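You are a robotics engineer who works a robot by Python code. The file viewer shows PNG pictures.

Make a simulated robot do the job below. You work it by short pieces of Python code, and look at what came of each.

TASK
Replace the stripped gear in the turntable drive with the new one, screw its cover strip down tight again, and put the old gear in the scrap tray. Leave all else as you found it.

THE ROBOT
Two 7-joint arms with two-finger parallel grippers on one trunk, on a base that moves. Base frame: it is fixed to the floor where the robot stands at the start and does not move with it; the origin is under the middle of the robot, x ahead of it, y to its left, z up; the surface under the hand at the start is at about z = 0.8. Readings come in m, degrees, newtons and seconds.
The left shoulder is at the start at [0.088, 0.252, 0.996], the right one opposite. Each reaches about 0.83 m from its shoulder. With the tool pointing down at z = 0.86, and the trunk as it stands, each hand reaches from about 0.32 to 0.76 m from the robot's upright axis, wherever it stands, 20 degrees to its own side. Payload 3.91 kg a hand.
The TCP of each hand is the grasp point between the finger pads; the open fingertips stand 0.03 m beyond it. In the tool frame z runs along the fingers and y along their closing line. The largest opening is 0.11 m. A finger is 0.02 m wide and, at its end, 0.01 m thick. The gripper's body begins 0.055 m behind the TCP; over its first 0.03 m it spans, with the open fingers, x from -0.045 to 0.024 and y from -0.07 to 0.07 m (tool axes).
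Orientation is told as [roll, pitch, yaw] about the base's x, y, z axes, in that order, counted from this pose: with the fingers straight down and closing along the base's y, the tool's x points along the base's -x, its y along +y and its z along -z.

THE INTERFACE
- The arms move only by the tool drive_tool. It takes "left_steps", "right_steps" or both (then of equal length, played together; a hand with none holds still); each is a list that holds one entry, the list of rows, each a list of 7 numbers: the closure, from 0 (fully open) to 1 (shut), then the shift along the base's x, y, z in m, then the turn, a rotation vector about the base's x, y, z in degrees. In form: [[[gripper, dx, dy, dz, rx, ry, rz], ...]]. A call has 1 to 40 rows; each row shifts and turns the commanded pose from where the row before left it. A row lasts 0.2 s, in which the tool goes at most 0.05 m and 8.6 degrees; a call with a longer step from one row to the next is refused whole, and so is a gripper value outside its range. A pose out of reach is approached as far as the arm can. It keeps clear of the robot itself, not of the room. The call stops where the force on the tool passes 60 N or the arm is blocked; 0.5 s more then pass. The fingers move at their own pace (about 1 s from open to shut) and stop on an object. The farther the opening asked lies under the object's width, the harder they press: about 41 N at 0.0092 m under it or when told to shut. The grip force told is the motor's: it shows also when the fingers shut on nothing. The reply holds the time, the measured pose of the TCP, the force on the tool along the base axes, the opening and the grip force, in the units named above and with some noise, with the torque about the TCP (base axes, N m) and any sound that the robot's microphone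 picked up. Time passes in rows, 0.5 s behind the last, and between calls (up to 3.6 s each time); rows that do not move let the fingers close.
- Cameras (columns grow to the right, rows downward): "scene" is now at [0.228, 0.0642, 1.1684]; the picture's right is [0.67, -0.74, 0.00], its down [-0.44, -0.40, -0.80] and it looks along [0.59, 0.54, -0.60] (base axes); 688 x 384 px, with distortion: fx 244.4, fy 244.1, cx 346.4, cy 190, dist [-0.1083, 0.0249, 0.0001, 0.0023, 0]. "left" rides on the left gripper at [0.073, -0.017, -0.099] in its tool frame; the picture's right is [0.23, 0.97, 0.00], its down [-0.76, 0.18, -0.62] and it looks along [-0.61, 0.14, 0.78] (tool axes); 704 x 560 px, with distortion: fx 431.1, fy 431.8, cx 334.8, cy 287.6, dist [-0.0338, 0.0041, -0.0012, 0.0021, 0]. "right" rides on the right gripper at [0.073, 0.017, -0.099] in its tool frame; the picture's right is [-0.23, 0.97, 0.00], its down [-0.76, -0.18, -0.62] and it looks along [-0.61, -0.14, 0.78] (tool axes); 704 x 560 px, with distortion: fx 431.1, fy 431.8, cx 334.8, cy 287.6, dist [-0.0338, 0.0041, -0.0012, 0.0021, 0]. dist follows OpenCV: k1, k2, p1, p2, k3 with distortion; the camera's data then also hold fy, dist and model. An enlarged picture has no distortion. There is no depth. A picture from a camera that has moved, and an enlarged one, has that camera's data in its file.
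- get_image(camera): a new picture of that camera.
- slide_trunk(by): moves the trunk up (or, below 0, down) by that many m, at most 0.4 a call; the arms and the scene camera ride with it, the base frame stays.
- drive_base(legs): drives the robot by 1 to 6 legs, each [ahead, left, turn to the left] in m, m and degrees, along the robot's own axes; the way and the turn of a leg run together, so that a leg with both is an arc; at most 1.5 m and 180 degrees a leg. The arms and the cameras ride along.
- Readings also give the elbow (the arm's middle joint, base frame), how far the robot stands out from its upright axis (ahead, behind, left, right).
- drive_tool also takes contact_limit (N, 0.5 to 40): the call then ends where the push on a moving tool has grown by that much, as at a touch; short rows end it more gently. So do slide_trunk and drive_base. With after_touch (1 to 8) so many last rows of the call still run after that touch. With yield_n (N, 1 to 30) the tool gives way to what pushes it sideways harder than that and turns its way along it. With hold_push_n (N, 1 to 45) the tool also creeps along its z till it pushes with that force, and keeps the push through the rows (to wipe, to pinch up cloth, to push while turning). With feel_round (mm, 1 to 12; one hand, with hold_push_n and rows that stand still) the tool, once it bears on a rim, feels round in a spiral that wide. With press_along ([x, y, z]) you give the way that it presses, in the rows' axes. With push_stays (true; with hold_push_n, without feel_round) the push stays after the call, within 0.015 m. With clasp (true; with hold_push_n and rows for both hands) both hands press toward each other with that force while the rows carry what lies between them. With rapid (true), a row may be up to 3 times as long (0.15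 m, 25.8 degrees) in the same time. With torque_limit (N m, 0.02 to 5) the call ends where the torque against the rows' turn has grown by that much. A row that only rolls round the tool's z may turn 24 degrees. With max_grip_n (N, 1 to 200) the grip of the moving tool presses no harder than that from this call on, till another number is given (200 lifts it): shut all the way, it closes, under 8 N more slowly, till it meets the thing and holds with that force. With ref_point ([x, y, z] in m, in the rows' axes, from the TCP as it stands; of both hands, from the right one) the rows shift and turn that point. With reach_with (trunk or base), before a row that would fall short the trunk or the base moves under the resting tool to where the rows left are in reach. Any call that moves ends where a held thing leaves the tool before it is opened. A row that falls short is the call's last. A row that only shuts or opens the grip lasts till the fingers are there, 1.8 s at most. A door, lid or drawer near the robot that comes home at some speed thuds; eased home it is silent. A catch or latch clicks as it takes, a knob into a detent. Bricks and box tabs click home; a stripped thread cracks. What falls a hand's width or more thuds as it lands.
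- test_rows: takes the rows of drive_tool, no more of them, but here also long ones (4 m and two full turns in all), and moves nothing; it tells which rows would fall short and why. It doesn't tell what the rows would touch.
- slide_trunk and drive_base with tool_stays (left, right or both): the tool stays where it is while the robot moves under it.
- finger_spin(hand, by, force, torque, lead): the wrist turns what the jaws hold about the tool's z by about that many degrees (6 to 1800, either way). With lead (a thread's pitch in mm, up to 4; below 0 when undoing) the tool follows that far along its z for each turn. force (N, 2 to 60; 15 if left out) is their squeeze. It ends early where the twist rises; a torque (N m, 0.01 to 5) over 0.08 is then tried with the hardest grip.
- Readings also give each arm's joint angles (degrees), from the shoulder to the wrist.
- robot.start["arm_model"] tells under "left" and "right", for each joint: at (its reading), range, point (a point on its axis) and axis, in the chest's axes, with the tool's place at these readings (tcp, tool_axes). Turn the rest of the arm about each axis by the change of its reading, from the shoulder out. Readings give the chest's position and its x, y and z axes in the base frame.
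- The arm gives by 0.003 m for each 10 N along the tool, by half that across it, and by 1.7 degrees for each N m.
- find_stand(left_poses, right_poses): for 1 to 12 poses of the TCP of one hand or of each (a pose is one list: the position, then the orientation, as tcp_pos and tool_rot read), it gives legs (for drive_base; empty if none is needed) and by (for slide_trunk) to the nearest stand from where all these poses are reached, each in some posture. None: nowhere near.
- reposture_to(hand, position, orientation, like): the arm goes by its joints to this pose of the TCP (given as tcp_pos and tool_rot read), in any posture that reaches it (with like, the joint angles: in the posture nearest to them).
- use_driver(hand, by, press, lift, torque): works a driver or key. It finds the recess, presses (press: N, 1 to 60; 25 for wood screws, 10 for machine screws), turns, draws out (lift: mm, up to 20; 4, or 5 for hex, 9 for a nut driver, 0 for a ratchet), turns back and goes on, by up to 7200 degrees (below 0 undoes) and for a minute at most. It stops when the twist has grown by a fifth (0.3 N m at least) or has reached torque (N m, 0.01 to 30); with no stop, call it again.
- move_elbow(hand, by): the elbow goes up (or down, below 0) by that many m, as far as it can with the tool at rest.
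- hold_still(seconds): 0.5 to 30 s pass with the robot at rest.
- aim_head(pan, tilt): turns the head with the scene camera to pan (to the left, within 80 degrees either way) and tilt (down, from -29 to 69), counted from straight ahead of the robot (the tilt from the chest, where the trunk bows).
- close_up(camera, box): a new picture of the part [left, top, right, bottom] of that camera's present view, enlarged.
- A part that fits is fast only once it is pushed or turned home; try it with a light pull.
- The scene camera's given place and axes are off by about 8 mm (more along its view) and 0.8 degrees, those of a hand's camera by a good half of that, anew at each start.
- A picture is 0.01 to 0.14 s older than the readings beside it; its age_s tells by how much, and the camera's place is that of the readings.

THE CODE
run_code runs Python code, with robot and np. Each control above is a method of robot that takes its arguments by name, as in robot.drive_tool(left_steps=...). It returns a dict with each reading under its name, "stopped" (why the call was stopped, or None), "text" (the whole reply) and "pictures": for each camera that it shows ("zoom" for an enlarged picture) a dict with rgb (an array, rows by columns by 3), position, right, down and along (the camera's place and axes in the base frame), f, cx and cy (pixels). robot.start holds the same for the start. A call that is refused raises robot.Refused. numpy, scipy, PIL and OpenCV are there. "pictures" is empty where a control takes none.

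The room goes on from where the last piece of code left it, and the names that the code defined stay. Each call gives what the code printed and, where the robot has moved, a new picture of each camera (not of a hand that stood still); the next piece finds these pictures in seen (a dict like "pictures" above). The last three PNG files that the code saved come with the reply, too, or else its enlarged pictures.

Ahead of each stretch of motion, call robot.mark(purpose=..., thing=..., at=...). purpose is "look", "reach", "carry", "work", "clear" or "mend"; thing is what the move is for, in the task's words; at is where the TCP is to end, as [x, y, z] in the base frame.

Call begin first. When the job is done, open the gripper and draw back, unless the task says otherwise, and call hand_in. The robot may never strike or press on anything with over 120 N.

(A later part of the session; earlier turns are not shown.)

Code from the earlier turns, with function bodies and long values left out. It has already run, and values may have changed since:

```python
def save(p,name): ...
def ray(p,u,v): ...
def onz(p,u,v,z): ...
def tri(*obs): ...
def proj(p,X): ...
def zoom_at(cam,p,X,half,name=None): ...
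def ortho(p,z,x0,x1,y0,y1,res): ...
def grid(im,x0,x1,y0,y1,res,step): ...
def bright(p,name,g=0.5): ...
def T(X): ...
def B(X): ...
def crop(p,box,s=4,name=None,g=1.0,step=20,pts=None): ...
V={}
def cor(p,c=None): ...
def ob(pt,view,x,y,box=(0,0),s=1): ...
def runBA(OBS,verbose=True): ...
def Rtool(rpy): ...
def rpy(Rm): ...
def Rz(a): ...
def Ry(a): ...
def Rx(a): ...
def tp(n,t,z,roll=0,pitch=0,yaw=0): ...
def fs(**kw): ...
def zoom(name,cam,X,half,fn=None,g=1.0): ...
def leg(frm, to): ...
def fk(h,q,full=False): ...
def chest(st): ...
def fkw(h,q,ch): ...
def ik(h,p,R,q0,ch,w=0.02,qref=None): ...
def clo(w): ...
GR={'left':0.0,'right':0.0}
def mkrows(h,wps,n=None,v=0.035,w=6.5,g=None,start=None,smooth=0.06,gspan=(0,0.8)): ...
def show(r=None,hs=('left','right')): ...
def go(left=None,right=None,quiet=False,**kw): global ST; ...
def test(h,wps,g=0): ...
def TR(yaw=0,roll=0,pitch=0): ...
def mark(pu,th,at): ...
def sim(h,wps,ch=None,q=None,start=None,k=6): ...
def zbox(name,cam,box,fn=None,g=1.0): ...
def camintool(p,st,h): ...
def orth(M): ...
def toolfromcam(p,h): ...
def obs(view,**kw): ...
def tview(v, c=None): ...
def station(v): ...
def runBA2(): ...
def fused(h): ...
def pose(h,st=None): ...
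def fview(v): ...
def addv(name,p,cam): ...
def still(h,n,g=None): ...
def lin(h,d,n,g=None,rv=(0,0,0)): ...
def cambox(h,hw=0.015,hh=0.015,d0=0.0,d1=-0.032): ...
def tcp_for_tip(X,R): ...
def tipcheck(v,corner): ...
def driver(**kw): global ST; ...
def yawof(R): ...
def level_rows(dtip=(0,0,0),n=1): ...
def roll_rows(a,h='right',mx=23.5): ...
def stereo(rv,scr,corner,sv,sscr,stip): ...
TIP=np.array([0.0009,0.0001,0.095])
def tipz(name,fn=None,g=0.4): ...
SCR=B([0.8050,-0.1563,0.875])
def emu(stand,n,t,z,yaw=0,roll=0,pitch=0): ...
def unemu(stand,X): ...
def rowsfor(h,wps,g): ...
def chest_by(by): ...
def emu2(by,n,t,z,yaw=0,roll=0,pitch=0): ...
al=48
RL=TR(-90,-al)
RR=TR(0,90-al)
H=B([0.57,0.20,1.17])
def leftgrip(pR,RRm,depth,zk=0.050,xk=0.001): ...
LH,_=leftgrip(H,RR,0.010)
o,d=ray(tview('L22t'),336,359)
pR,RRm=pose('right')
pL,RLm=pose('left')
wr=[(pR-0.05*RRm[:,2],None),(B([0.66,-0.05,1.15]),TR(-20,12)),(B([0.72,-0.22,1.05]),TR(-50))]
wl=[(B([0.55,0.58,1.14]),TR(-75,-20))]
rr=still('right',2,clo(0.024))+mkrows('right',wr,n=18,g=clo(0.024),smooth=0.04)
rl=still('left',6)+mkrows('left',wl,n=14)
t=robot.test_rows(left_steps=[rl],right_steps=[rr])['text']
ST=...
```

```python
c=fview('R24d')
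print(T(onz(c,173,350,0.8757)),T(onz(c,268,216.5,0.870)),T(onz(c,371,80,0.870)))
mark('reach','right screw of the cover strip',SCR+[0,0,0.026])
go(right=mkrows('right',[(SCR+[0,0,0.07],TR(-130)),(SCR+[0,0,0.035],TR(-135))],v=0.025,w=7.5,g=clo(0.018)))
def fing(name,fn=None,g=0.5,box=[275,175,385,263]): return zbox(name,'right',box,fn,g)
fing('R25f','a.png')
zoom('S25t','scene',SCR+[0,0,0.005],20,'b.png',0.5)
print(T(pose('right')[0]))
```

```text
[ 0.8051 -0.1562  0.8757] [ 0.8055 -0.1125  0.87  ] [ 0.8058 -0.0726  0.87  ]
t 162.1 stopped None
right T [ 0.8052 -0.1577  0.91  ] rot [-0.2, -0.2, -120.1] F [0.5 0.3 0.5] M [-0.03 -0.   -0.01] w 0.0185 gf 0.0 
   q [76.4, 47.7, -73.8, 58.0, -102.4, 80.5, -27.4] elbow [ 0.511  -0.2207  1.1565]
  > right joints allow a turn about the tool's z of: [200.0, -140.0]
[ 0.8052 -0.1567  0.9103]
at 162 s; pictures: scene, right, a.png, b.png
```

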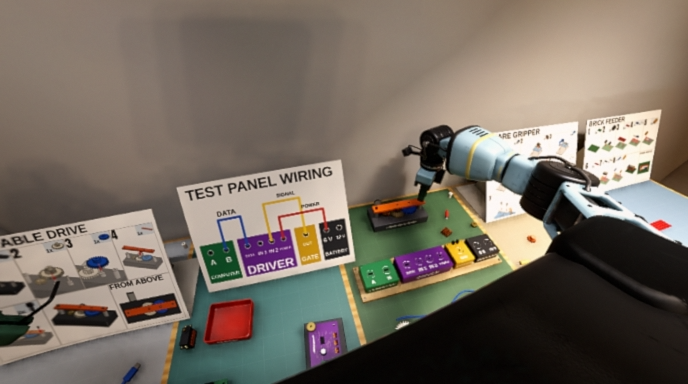

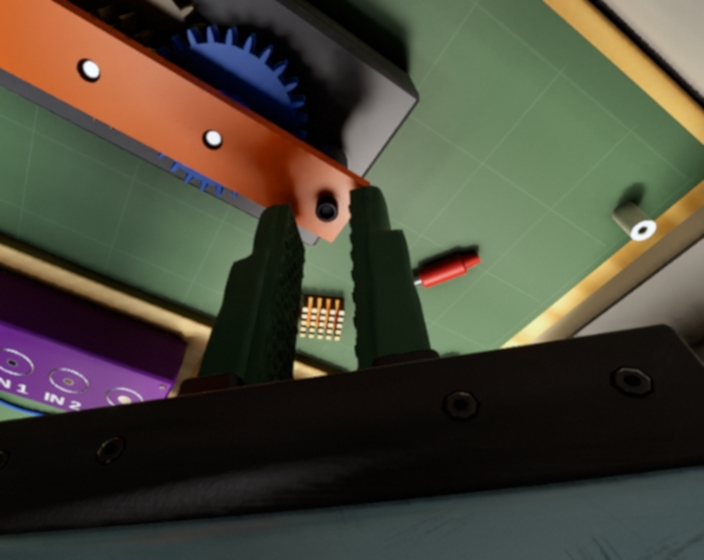

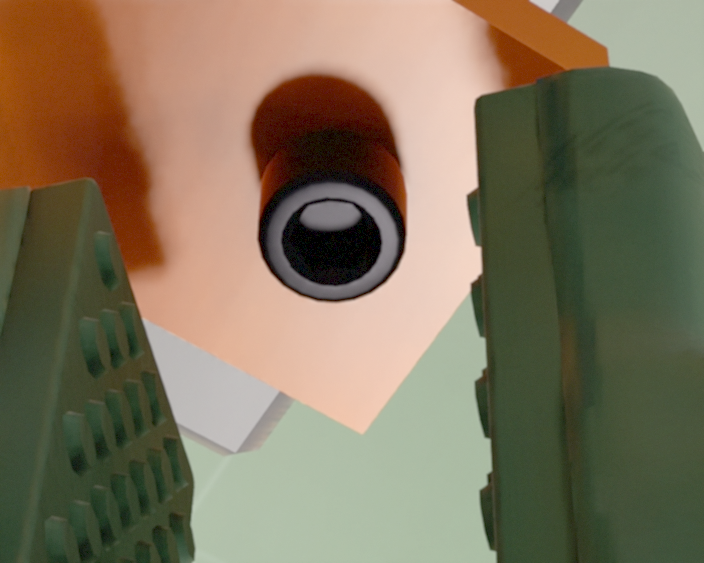

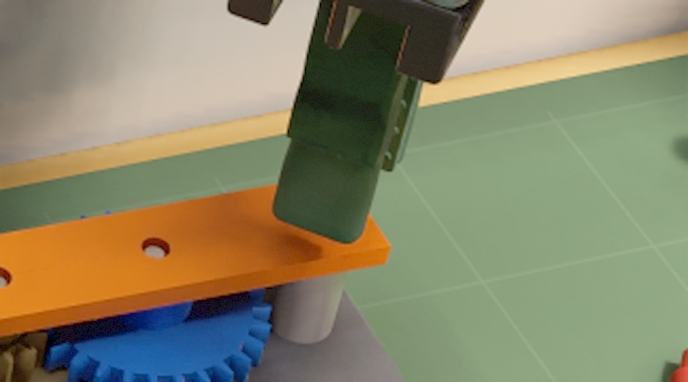

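```python
addv('R25',robot.get_image(camera='right')['pictures']['right'],'right')
p,R=V['R25f']['tool']; X=onz(fview('R25f'),332,241,0.8757); print(T(X),(X-p)@R)
h1=onz(fview('R25'),89.5,70.5,0.87); h2=onz(fview('R25'),212.5,139.5,0.87); print(T(h1),T(h2),np.linalg.norm(h1-h2),np.linalg.norm((X-h2)[:2]))
tipw=p+R@[0,0,0.028]; d=X-tipw; d[2]=0.9015-p[2]; print(T(d))
go(right=level_rows(d,3),ref_point=[float(x) for x in R@[0,0,0.028]])
fing('R26f','c.png')
def spin(**kw):
    global ST
    r=robot.finger_spin(hand='right',**kw); ST=r; show(r,['right']); 
    GR['right']=clo(r['right_grip_width']) if r['right_finger_force']<2 else 1.0
    return r
mark('work','right screw of the cover strip (spin out)',p+d+[0,0,0.005])
r=spin(by=-1080,force=15,torque=0.15,lead=-0.8)
fing('R27f','a.png')
zoom('S27t','scene',SCR+[0,0,0.005],20,'b.png',0.5)
print(T(pose('right')[0]))
```

```text
[ 0.8058 -0.1564  0.8757] [0.0008 0.0004 0.0346]
[ 0.8066 -0.0733  0.87  ] [ 0.8063 -0.1127  0.87  ] 0.03932004423722276 0.04373946371219729
[ 0.0008  0.0003 -0.0088]
t 163.0 stopped None
right T [ 0.8057 -0.1573  0.9017] rot [0.3, 0.0, -120.1] F [-1.3  0.7  0. ] M [-0.   -0.01  0.05] w 0.0185 gf 0.0 
   q [75.6, 47.5, -74.0, 57.8, -102.8, 79.2, -27.3] elbow [ 0.5072 -0.2189  1.155 ]
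  > right joints allow a turn about the tool's z of: [200.0, -140.0]
t 209.0 stopped None
right T [ 0.8066 -0.1552  0.9062] rot [0.5, 0.5, -118.8] F [-0.1  0.9  0.7] M [-0.03  0.02  0.04] w 0.0142 gf 0.0 
   q [73.1, 47.5, -68.4, 58.8, -106.2, 81.0, -28.7] elbow [ 0.5056 -0.2185  1.1466]
  > left_mean force: [0.14, 0.04, -0.06]
  > right_mean force: [-0.37, -0.01, -1.31]
  > fingers rolled: -1080.0
  > strokes: 8
[ 0.8061 -0.156   0.9064]
at 209 s; pictures: scene, right, c.png, a.png, b.png
```

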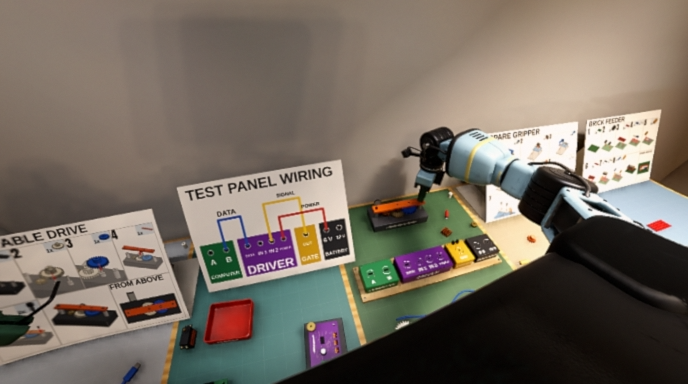

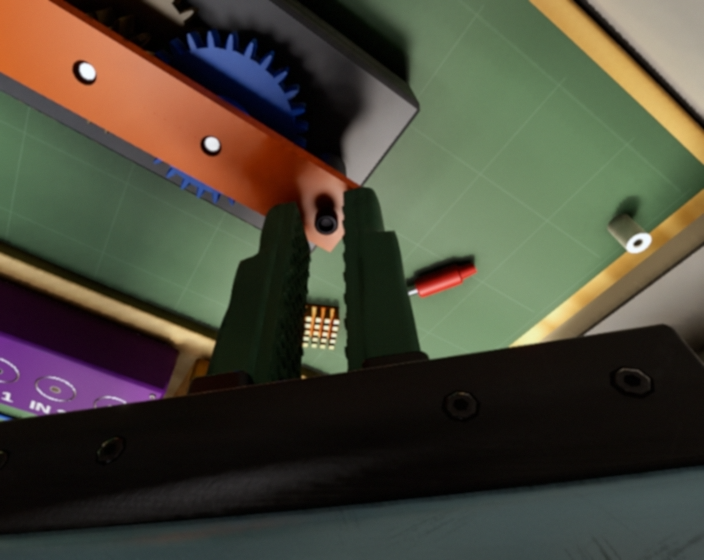

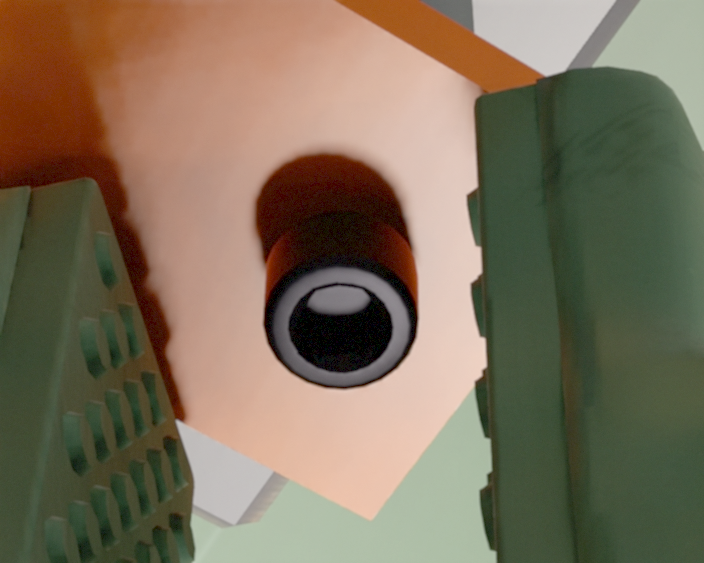

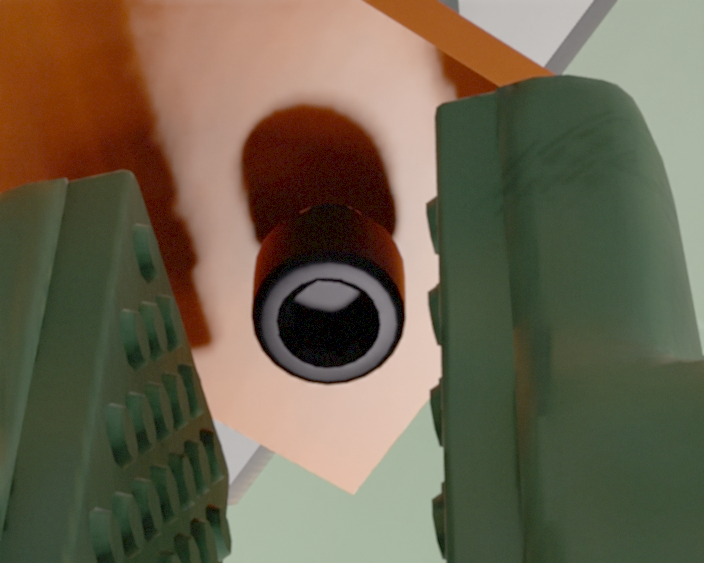

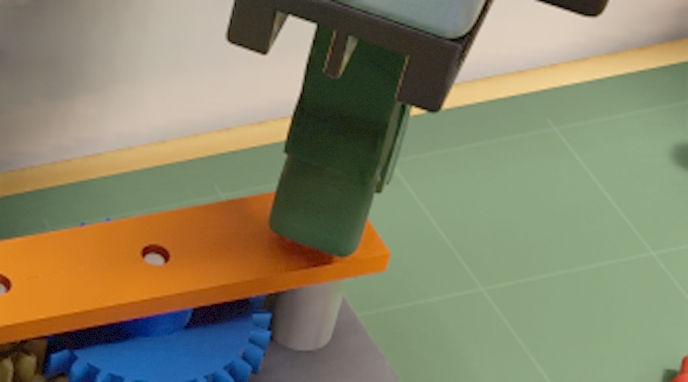

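```python
p,R=V['R27f']['tool']; X=onz(fview('R27f'),329,322,0.8781); print(T(X),(X-p)@R)
print(T(onz(fview('R27f'),355,495,0.87)),T(onz(fview('R26f'),372,520,0.87)),T(onz(fview('R25f'),363,434,0.87)))
d=X-(p+R@[0,0,0.028]); d[2]=-0.0025; print(T(d))
go(right=level_rows(d,1),ref_point=[float(x) for x in R@[0,0,0.028]],quiet=True)
r=spin(by=-1800,force=15,torque=0.15,lead=-0.8)
fing('R28f','a.png')
zoom('S28t','scene',SCR+[0,0,0.005],20,'b.png',0.5)
print(T(pose('right')[0]))
```

```text
[ 0.8062 -0.1563  0.8781] [-0.0004  0.      0.0283]
[ 0.7931 -0.1663  0.87  ] [ 0.7931 -0.167   0.87  ] [ 0.7929 -0.1663  0.87  ]
[-0.0003 -0.0003 -0.0025]
t 228.3 stopped it has come off its thread and is still held
right T [ 0.8026 -0.1556  0.9079] rot [-0.1, 0.2, 2.0] F [ 0.3  0.3 -0.4] M [ 0.02 -0.03  0.01] w 0.0068 gf 32.6 
   q [76.5, 48.1, -74.6, 58.6, -102.1, 80.0, -148.9] elbow [ 0.5104 -0.2228  1.1611]
  > fingers rolled: -480.0
  > strokes: 4
  > stopped: it has come off its thread and is still held
[ 0.8025 -0.156   0.9088]
at 228 s; pictures: scene, right, a.png, b.png
```

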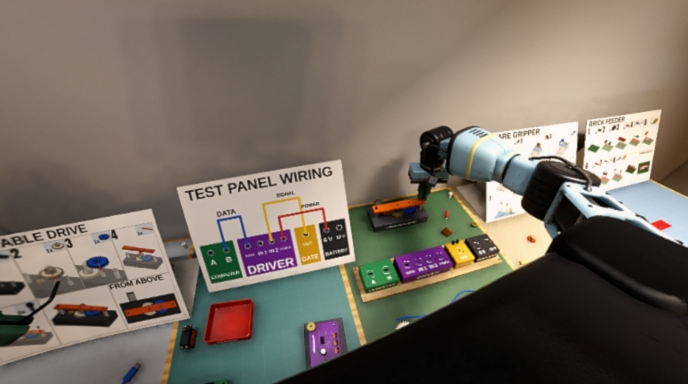

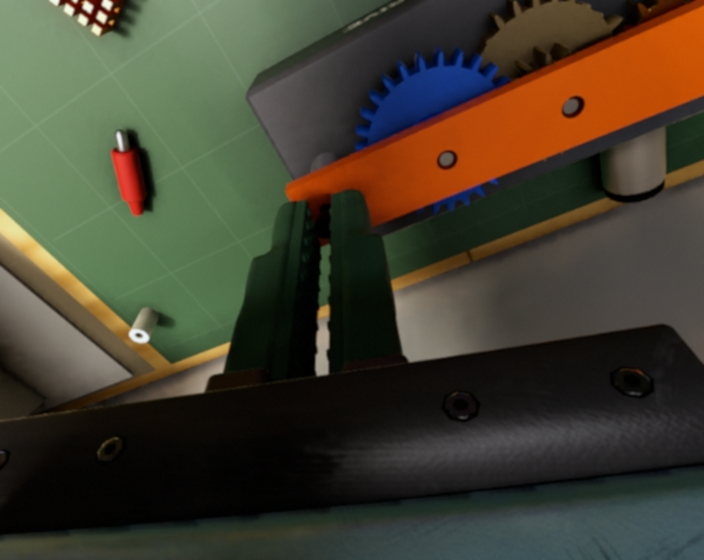

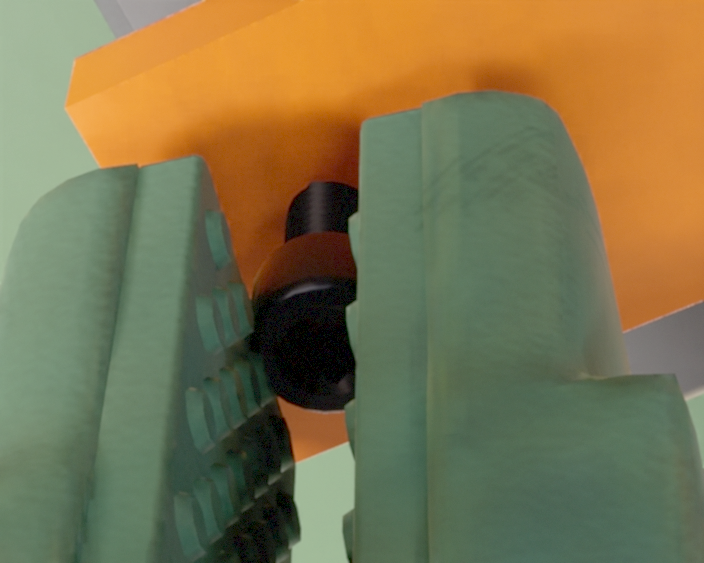

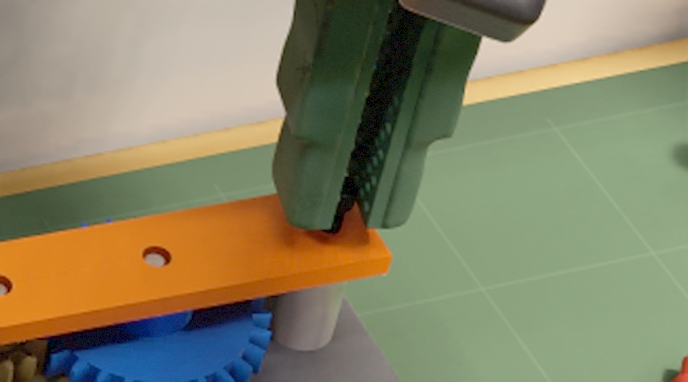

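```python
addv('R28',robot.get_image(camera='right')['pictures']['right'],'right')
p,R=V['R28f']['tool']
h1=onz(fview('R28'),573,105.5,0.87); h2=onz(fview('R28'),447,160,0.87); print(T(h1),T(h2),np.linalg.norm(h1-h2)); hs=h2+(h2-h1)*1.1; print('hole',T(hs),(hs-p)@R)
print('corner',T(onz(fview('R28f'),65,106,0.87)),'shank near edge',T(onz(fview('R28f'),328,181,0.87)))
for z in (0.881,0.882,0.883,0.884,0.885):
    X=onz(fview('R28f'),327,346,z); print(T(X),(X-p)@R)
zbox('R28g','right',[300,195,355,245],'a.png',0.4)
```

```text
[ 0.8036 -0.0725  0.87  ] [ 0.8037 -0.1124  0.87  ] 0.03984704059544641
hole [ 0.8037 -0.1562  0.87  ] [-0.0014  0.0001  0.0388]
corner [ 0.7901 -0.1659  0.87  ] shank near edge [ 0.8003 -0.1551  0.87  ]
[ 0.8038 -0.1567  0.881 ] [-0.0015 -0.0004  0.0278]
[ 0.8033 -0.1564  0.882 ] [-0.0009 -0.0002  0.0268]
[ 0.8027 -0.1561  0.883 ] [-0.0003 -0.      0.0258]
[ 0.8022 -0.1558  0.884 ] [0.0002 0.0001 0.0248]
[ 0.8017 -0.1556  0.885 ] [0.0008 0.0003 0.0238]
at 228 s; pictures: a.png
```

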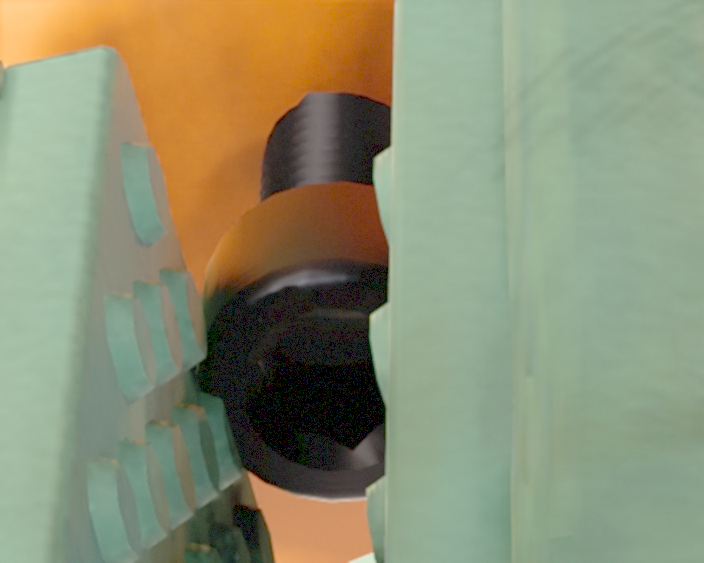

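```python
mark('carry','right screw (leave it loose in the strip)',p-[0,0,0.003])
go(right=lin('right',[0,0,-0.004],5),contact_limit=2)
print(T(pose('right')[0]))
zbox('R29g','right',[300,195,355,245],'a.png',0.4)
zoom('S29t','scene',SCR+[0,0,0.005],20,'b.png',0.5)
```

```text
t 229.8 stopped None
right T [ 0.8043 -0.1576  0.9033] rot [-0.1, 0.2, 2.0] F [0.3 0.3 0.5] M [ 0.02 -0.01  0.  ] w 0.0068 gf 32.6 
   q [76.2, 47.6, -74.7, 57.6, -102.1, 79.6, -149.4] elbow [ 0.5089 -0.2189  1.1593]
  > right joints allow a turn about the tool's z of: [320.0, -20.0]
[ 0.8047 -0.1575  0.9039]
at 230 s; pictures: scene, right, a.png, b.png
```

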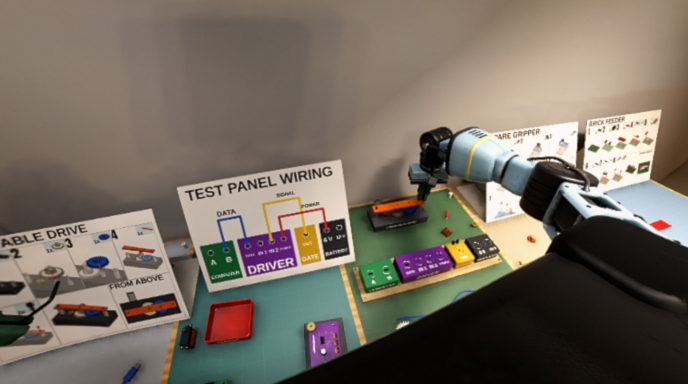

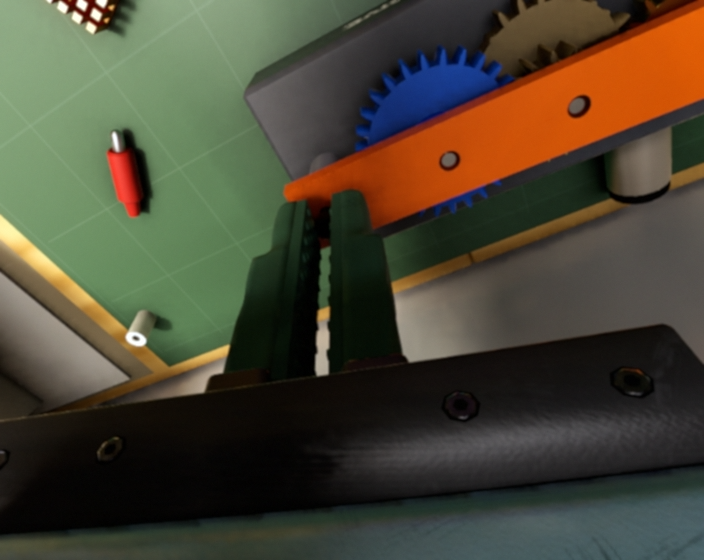

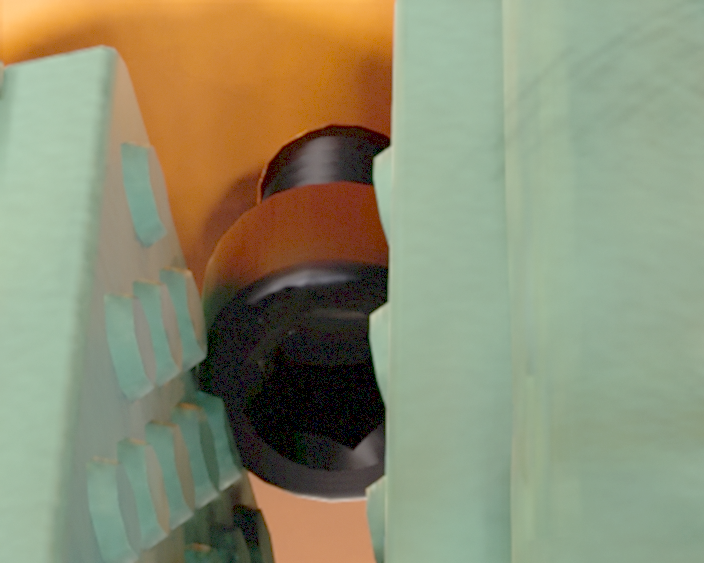

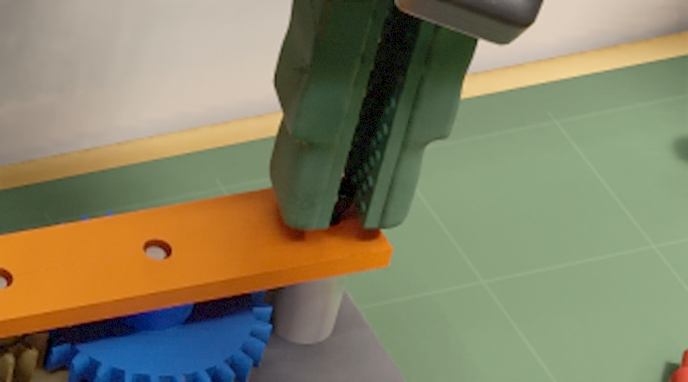

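```python
def flowrows(wps,dyaw,n,g=None,rspan=(0,1),smooth=0.05,h='right'):
    p,R=pose(h); rows=mkrows(h,[(w,None) for w in wps],n=n,g=g,start=(p,R),smooth=smooth)
    i0,i1=int(round(rspan[0]*n)),int(round(rspan[1]*n)); sp=np.ones(i1-i0)
    if len(sp)>2: sp[[0,-1]]=0.5
    for i,s in zip(range(i0,i1),sp): rows[i][6]=float(dyaw*s/sp.sum())
    return rows
p,R=pose('right'); SCL=B([0.8055,-0.0005,0.875])
mark('reach','left screw of the cover strip',SCL+[0,0,0.026])
y0=yawof(R); print(y0)
rows=still('right',2,clo(0.018)); GR['right']=clo(0.018)
rows+=flowrows([p+[0,0,0.035],SCL+[0,0,0.062],SCL+[0,0,0.035]],-283-y0,16,rspan=(0.12,0.95))
print(robot.test_rows(right_steps=[rows])['text'])
go(right=rows,rapid=True)
fing('R30f','a.png')
zoom('S30t','scene',SCR+[0,0,0.005],20,'b.png',0.5)
print(T(pose('right')[0]))
```

```text
-13.051457282539758
every row is in reach
t 234.1 stopped None
right T [0.8043 0.0008 0.9114] rot [-0.2, 0.1, 91.8] F [ 0.8 -0.4 -0.6] M [-0.01 -0.02 -0.01] w 0.0175 gf 0.1 
   q [68.9, 32.0, -57.4, 64.2, -119.9, 90.9, 135.9] elbow [ 0.5301 -0.1459  1.1092]
  > right joints allow a turn about the tool's z of: [40.0, -310.0]
[0.8044 0.0003 0.911 ]
at 234 s; pictures: scene, right, a.png, b.png
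```

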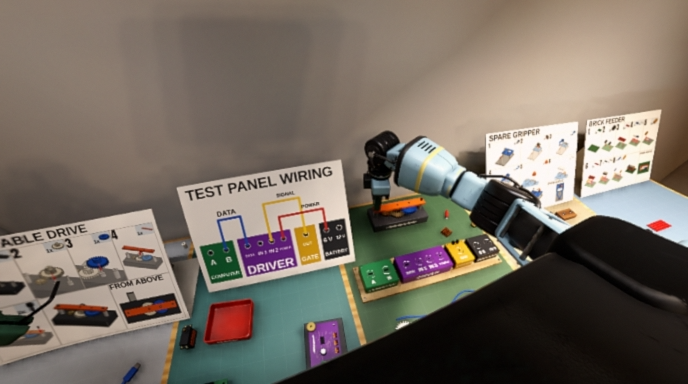

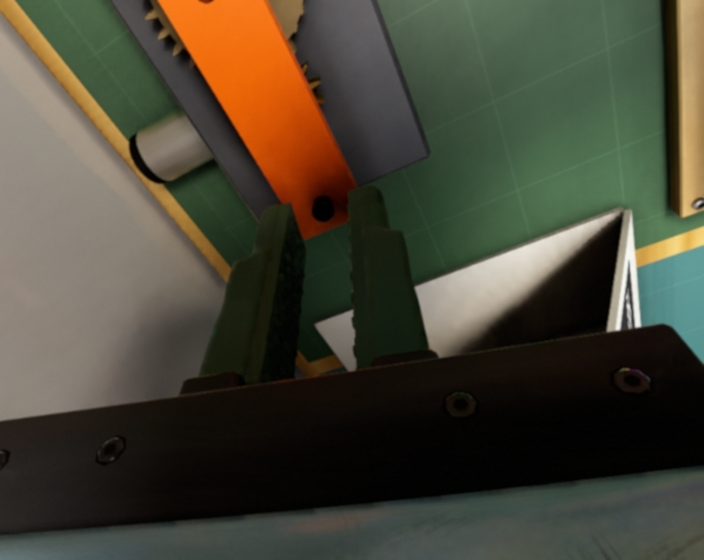

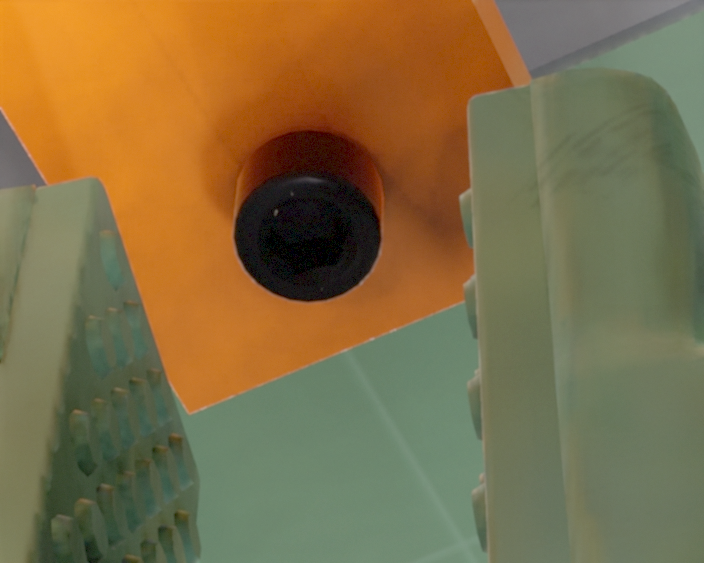

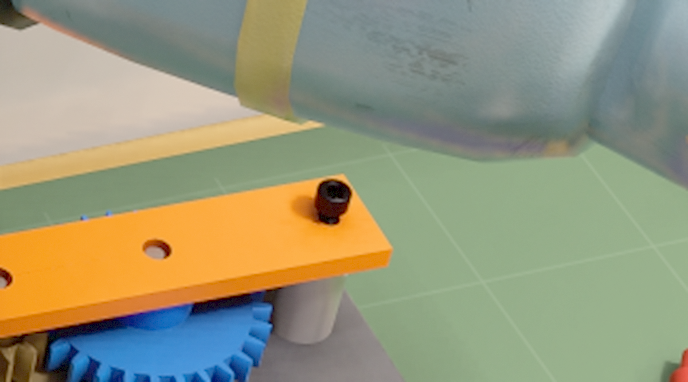

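```python
p,R=V['R30f']['tool']; X=onz(fview('R30f'),308,238,0.8755); print(T(X),(X-p)@R)
d=X-(p+R@[0,0,0.028]); d[2]=0.9015-p[2]; print(T(d))
go(right=level_rows(d,3),ref_point=[float(x) for x in R@[0,0,0.028]])
fing('R31f','c.png')
mark('work','left screw of the cover strip (spin out)',p+d+[0,0,0.005])
r=spin(by=-175,force=15,torque=0.15,lead=-0.8)
fing('R32f','a.png')
print(T(pose('right')[0]))
```

```text
[ 0.8053 -0.0008  0.8755] [ 0.0008 -0.001   0.0355]
[ 0.0008 -0.001  -0.0095]
t 235.1 stopped None
right T [0.8055 0.0003 0.9005] rot [-0.2, 0.1, 91.9] F [-0.7 -0.7  0.4] M [ 0.03 -0.02  0.  ] w 0.0175 gf 0.1 
   q [68.4, 31.5, -57.6, 62.7, -120.2, 89.6, 135.1] elbow [ 0.5311 -0.1463  1.1069]
  > right joints allow a turn about the tool's z of: [40.0, -310.0]
t 242.3 stopped None
right T [ 0.8058 -0.0015  0.9024] rot [0.1, -0.3, -92.8] F [-0.8 -0.6 -0.5] M [-0.   -0.01  0.01] w 0.0144 gf 0.0 
   q [76.5, 34.6, -74.7, 62.8, -108.1, 82.5, -36.9] elbow [ 0.5431 -0.1556  1.1407]
  > left_mean force: [-0.48, -0.32, 0.08]
  > right_mean force: [-0.18, 0.18, -0.29]
  > fingers rolled: -175.0
  > strokes: 2
[ 0.8062 -0.0014  0.9015]
at 242 s; pictures: scene, right, c.png, a.png
```

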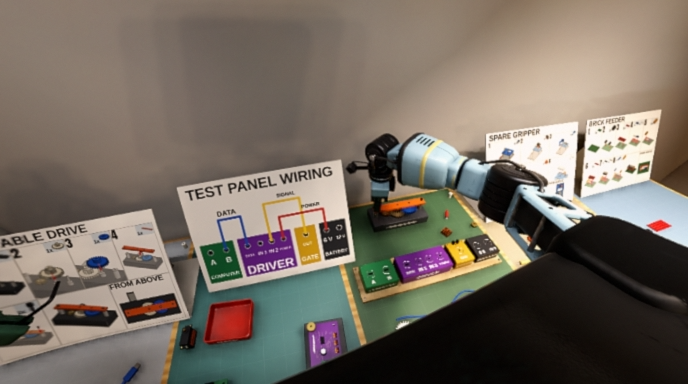

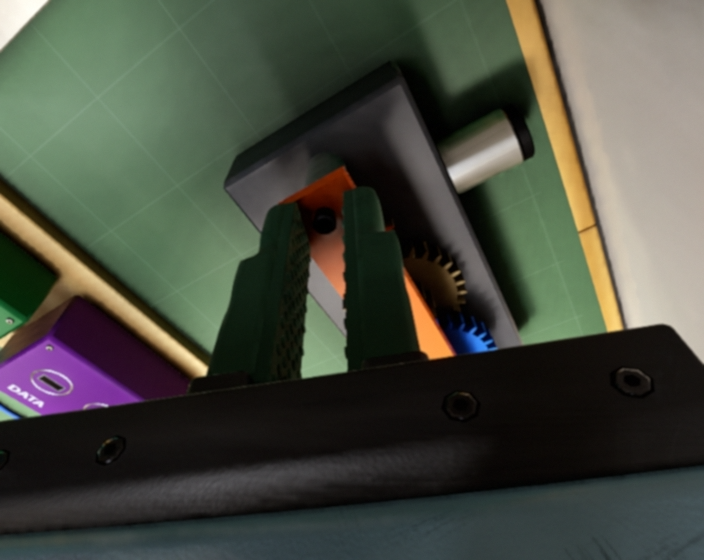

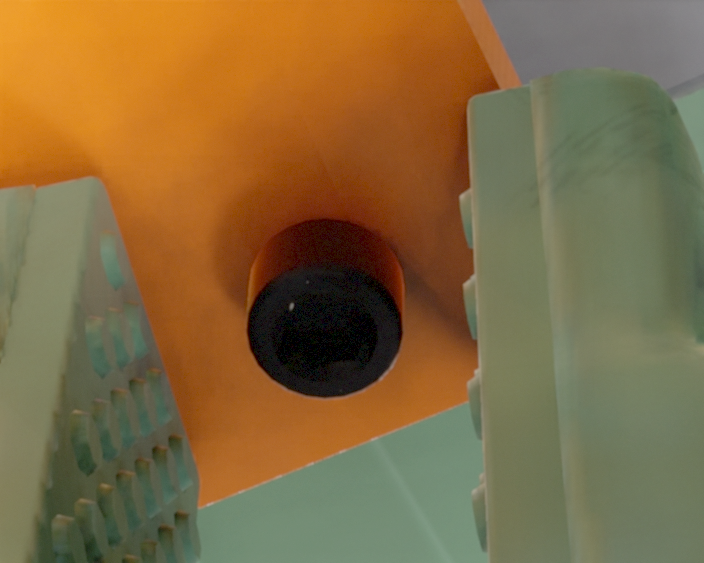

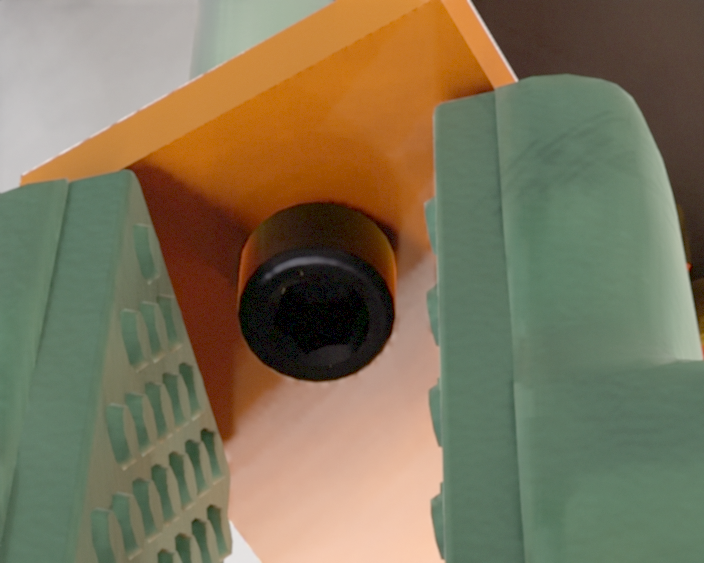

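```python
def roll2(a,g,dz=0):
    s=np.sign(a); m=abs(a)-16; n=int(np.ceil(m/23.6))
    return [[g,0,0,dz/2,0,0,float(8*s)]]+[[g,0,0,0,0,0,float(s*m/n)] for _ in range(n)]+[[g,0,0,dz/2,0,0,float(8*s)]]
OPEN=clo(0.016)
def stroke(a,dz,back=True,release=True):
    rows=(roll2(-a,OPEN) if back else [])+[[1.0,0,0,0,0,0,0]]+roll2(a,1.0,dz)
    if release: rows+=[[1.0,0,0,0,0,0,0],[OPEN,0,0,0,0,0,0]]
    return rows
for i in range(3):
    r=go(right=stroke(180,0.0004),max_grip_n=18)
    if r['stopped']: break
fing('R33f','a.png')
zoom('S33t','scene',SCL+[0,0,0.005],20,'b.png',0.5)
zoom('S33c','scene',SCL+[0,0.05,0.14],40,'c.png',0.7)
print(T(pose('right')[0]))
```

```text
t 247.6 stopped None
right T [ 0.8058 -0.0011  0.9029] rot [0.1, 0.0, -92.8] F [ 0.5 -0.9  0.5] M [ 0.01 -0.04  0.03] w 0.0162 gf 0.0 
   q [77.0, 34.7, -75.7, 62.8, -107.3, 82.1, -36.7] elbow [ 0.5388 -0.1537  1.143 ]
  > left_mean force: [-0.11, 0.12, -0.6]
  > right_mean force: [-0.04, 0.61, -0.12]
  > right joints allow a turn about the tool's z of: [210.0, -130.0]
t 253.1 stopped None
right T [ 0.8057 -0.0014  0.9026] rot [0.4, -0.1, -92.6] F [ 0.6  0.2 -0.9] M [0.   0.01 0.  ] w 0.0163 gf 0.0 
   q [76.8, 34.8, -75.6, 63.0, -107.7, 82.1, -36.9] elbow [ 0.5418 -0.1547  1.1404]
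  > left_mean force: [0.16, 0.1, -0.27]
  > right_mean force: [0.31, 0.66, -0.02]
  > right joints allow a turn about the tool's z of: [210.0, -130.0]
t 258.8 stopped None
right T [ 0.8059 -0.0015  0.902 ] rot [0.3, -0.1, -92.8] F [ 0.3 -0.6  0.5] M [-0.02  0.01 -0.02] w 0.0163 gf 0.0 
   q [77.3, 34.8, -76.3, 62.9, -107.0, 81.9, -36.8] elbow [ 0.5413 -0.154   1.1434]
  > left_mean force: [0.16, 0.09, 0.13]
  > right_mean force: [0.06, 1.06, 0.04]
  > right joints allow a turn about the tool's z of: [210.0, -130.0]
[ 0.8057 -0.0016  0.9022]
at 259 s; pictures: scene, a.png, b.png, c.png
```

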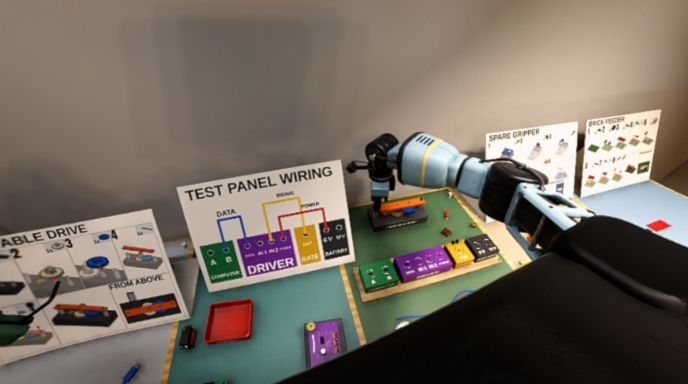

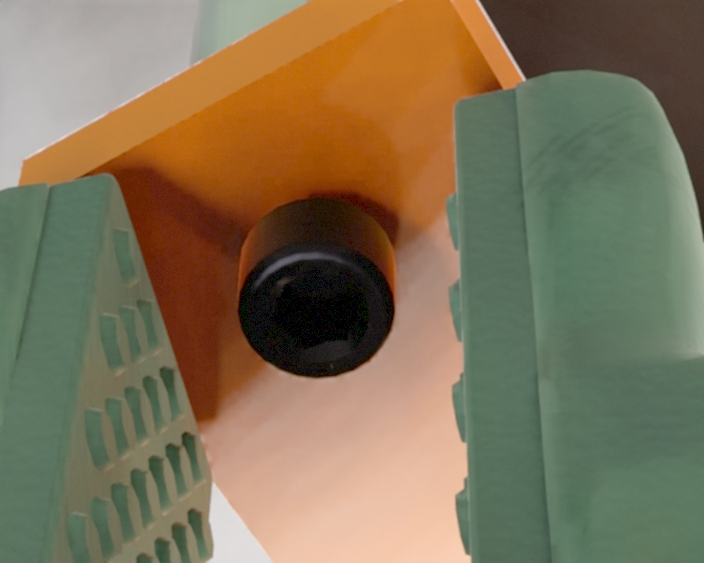

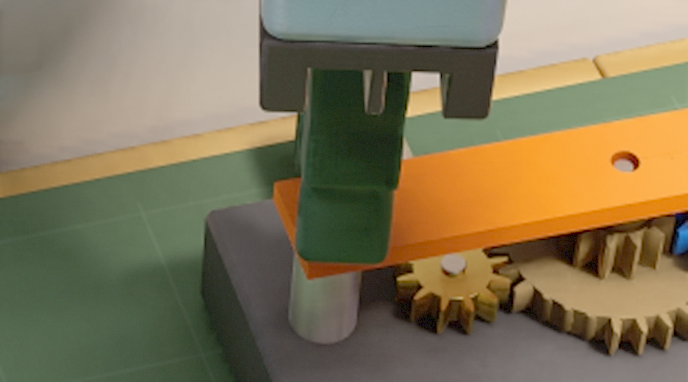

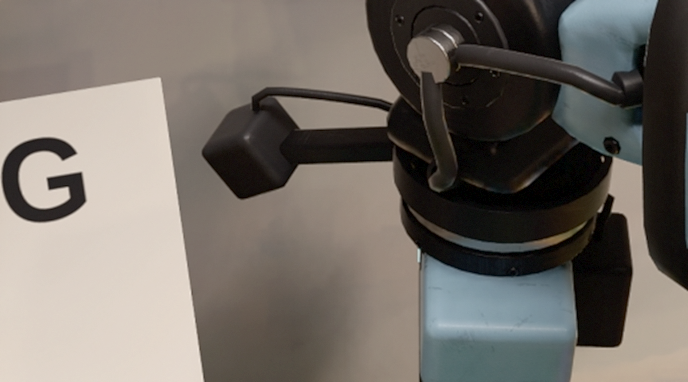

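```python
for i in range(5):
    r=go(right=stroke(180,0.0004,release=i<4),quiet=i<4)
    if r['stopped']: show(); break
fing('R34f','a.png'); p0,_=pose('right'); print(T(p0))
if not r['stopped']:
    r=go(right=lin('right',[0,0,0.003],3)+still('right',2),contact_limit=4)
    fing('R35f','b.png'); print(T(pose('right')[0]))
    zoom('S35d','scene',B([0.805,-0.08,0.86]),40,'c.png',0.6)
```

```text
t 285.5 stopped None
right T [ 0.8061 -0.0004  0.9047] rot [0.3, -0.1, -92.4] F [ 1.   2.8 -0.2] M [0.07 0.   0.05] w 0.0074 gf 27.5 
   q [77.7, 34.8, -77.0, 63.0, -106.5, 81.7, -36.7] elbow [ 0.5446 -0.1521  1.145 ]
  > right joints allow a turn about the tool's z of: [210.0, -130.0]
[0.8063 0.0004 0.9045]
t 286.6 stopped None
right T [ 0.8045 -0.0005  0.9083] rot [0.3, -0.2, -92.8] F [-0.8  1.  -0.4] M [0.04 0.01 0.01] w 0.0074 gf 27.0 
   q [77.9, 35.0, -76.9, 63.4, -106.5, 82.1, -36.3] elbow [ 0.5446 -0.1529  1.1486]
  > left_mean force: [0.13, -0.14, -0.03]
  > right_mean force: [0.14, 1.6, -0.19]
  > right joints allow a turn about the tool's z of: [210.0, -130.0]
[ 0.8054 -0.0003  0.9073]
at 287 s; pictures: scene, right, a.png, b.png, c.png
```

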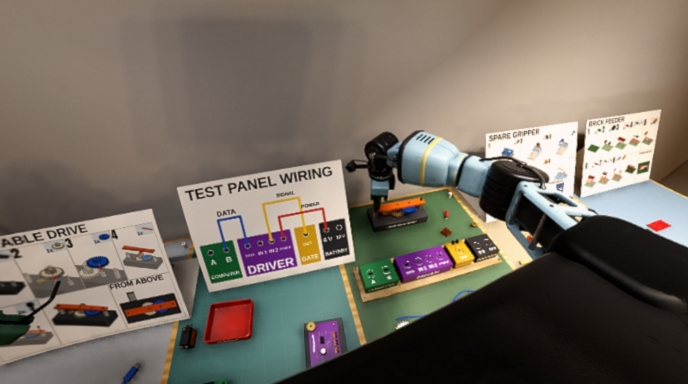

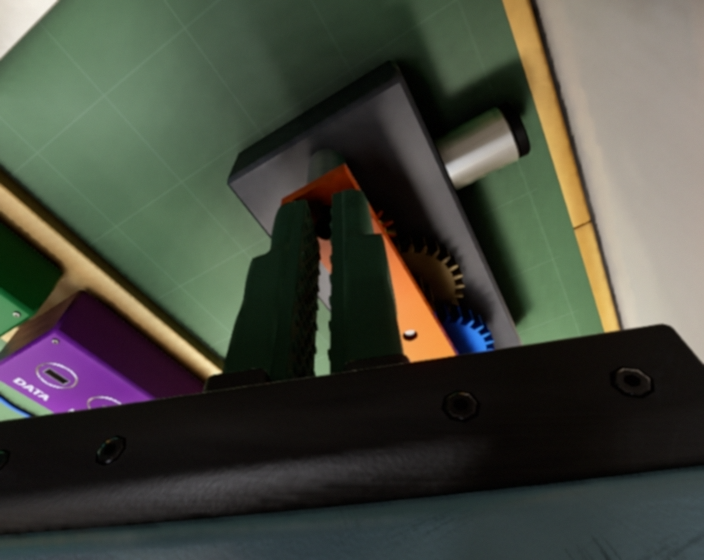

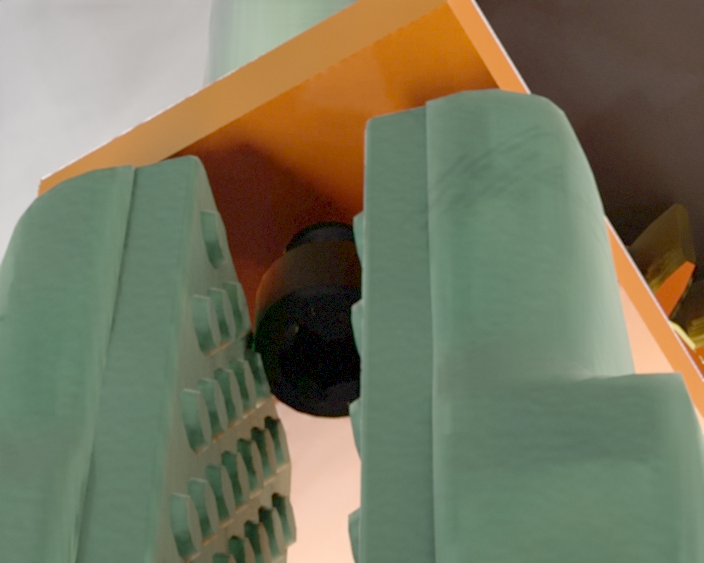

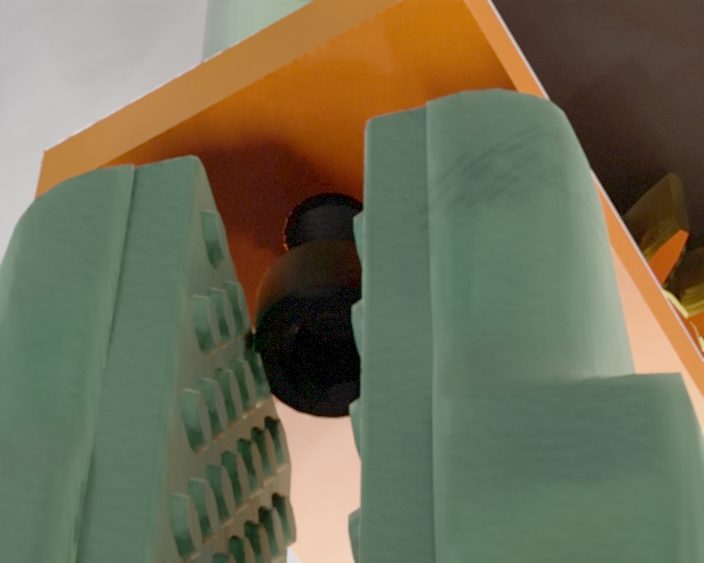

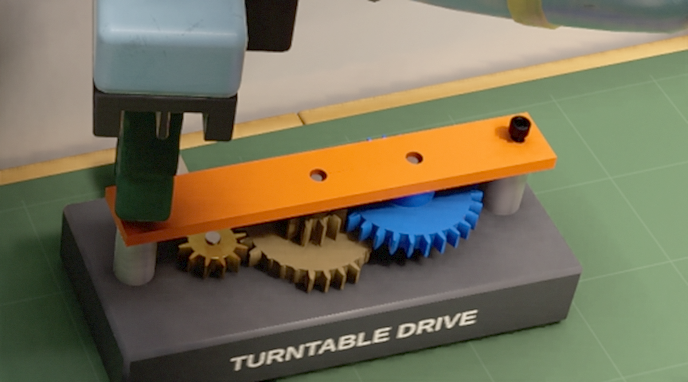

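```python
p,R=pose('right')
mark('carry','left screw (leave it loose in the strip)',p-[0,0,0.003])
go(right=lin('right',[0,0,-0.003],2)+still('right',1)+still('right',1,clo(0.02)),quiet=True)
SM=B([0.8055,-0.0785,0.8945])
mark('reach','cover strip',SM)
p,R=pose('right')
go(right=mkrows('right',[(p+[0,0,0.025],None),(p+B([0,-0.03,0.027]),None),(SM+[0,0,0.03],TR(-90)),(SM,None)],v=0.02,g=clo(0.042),gspan=(0.15,1),smooth=0.05))
addv('R36',robot.get_image(camera='right')['pictures']['right'],'right')
zbox('R36f','right',[230,170,430,360],'a.png',0.6)
zoom('S36d','scene',B([0.805,-0.08,0.86]),40,'b.png',0.6)
z=zoom('S36m','scene',B([0.72,-0.08,0.80]),75,'c.png',0.7)
print(T(pose('right')[0]))
```

```text
t 289.9 stopped None
right T [ 0.805  -0.0784  0.8953] rot [0.0, 0.0, -75.1] F [ 0.5 -0.6  0.1] M [0.   0.   0.04] w 0.0422 gf 0.1 
   q [76.5, 41.9, -76.9, 61.5, -103.9, 79.4, -62.6] elbow [ 0.5264 -0.1904  1.1485]
  > right joints allow a turn about the tool's z of: [240.0, -110.0]
[ 0.8051 -0.0781  0.8956]
at 290 s; pictures: scene, right, a.png, b.png, c.png
```

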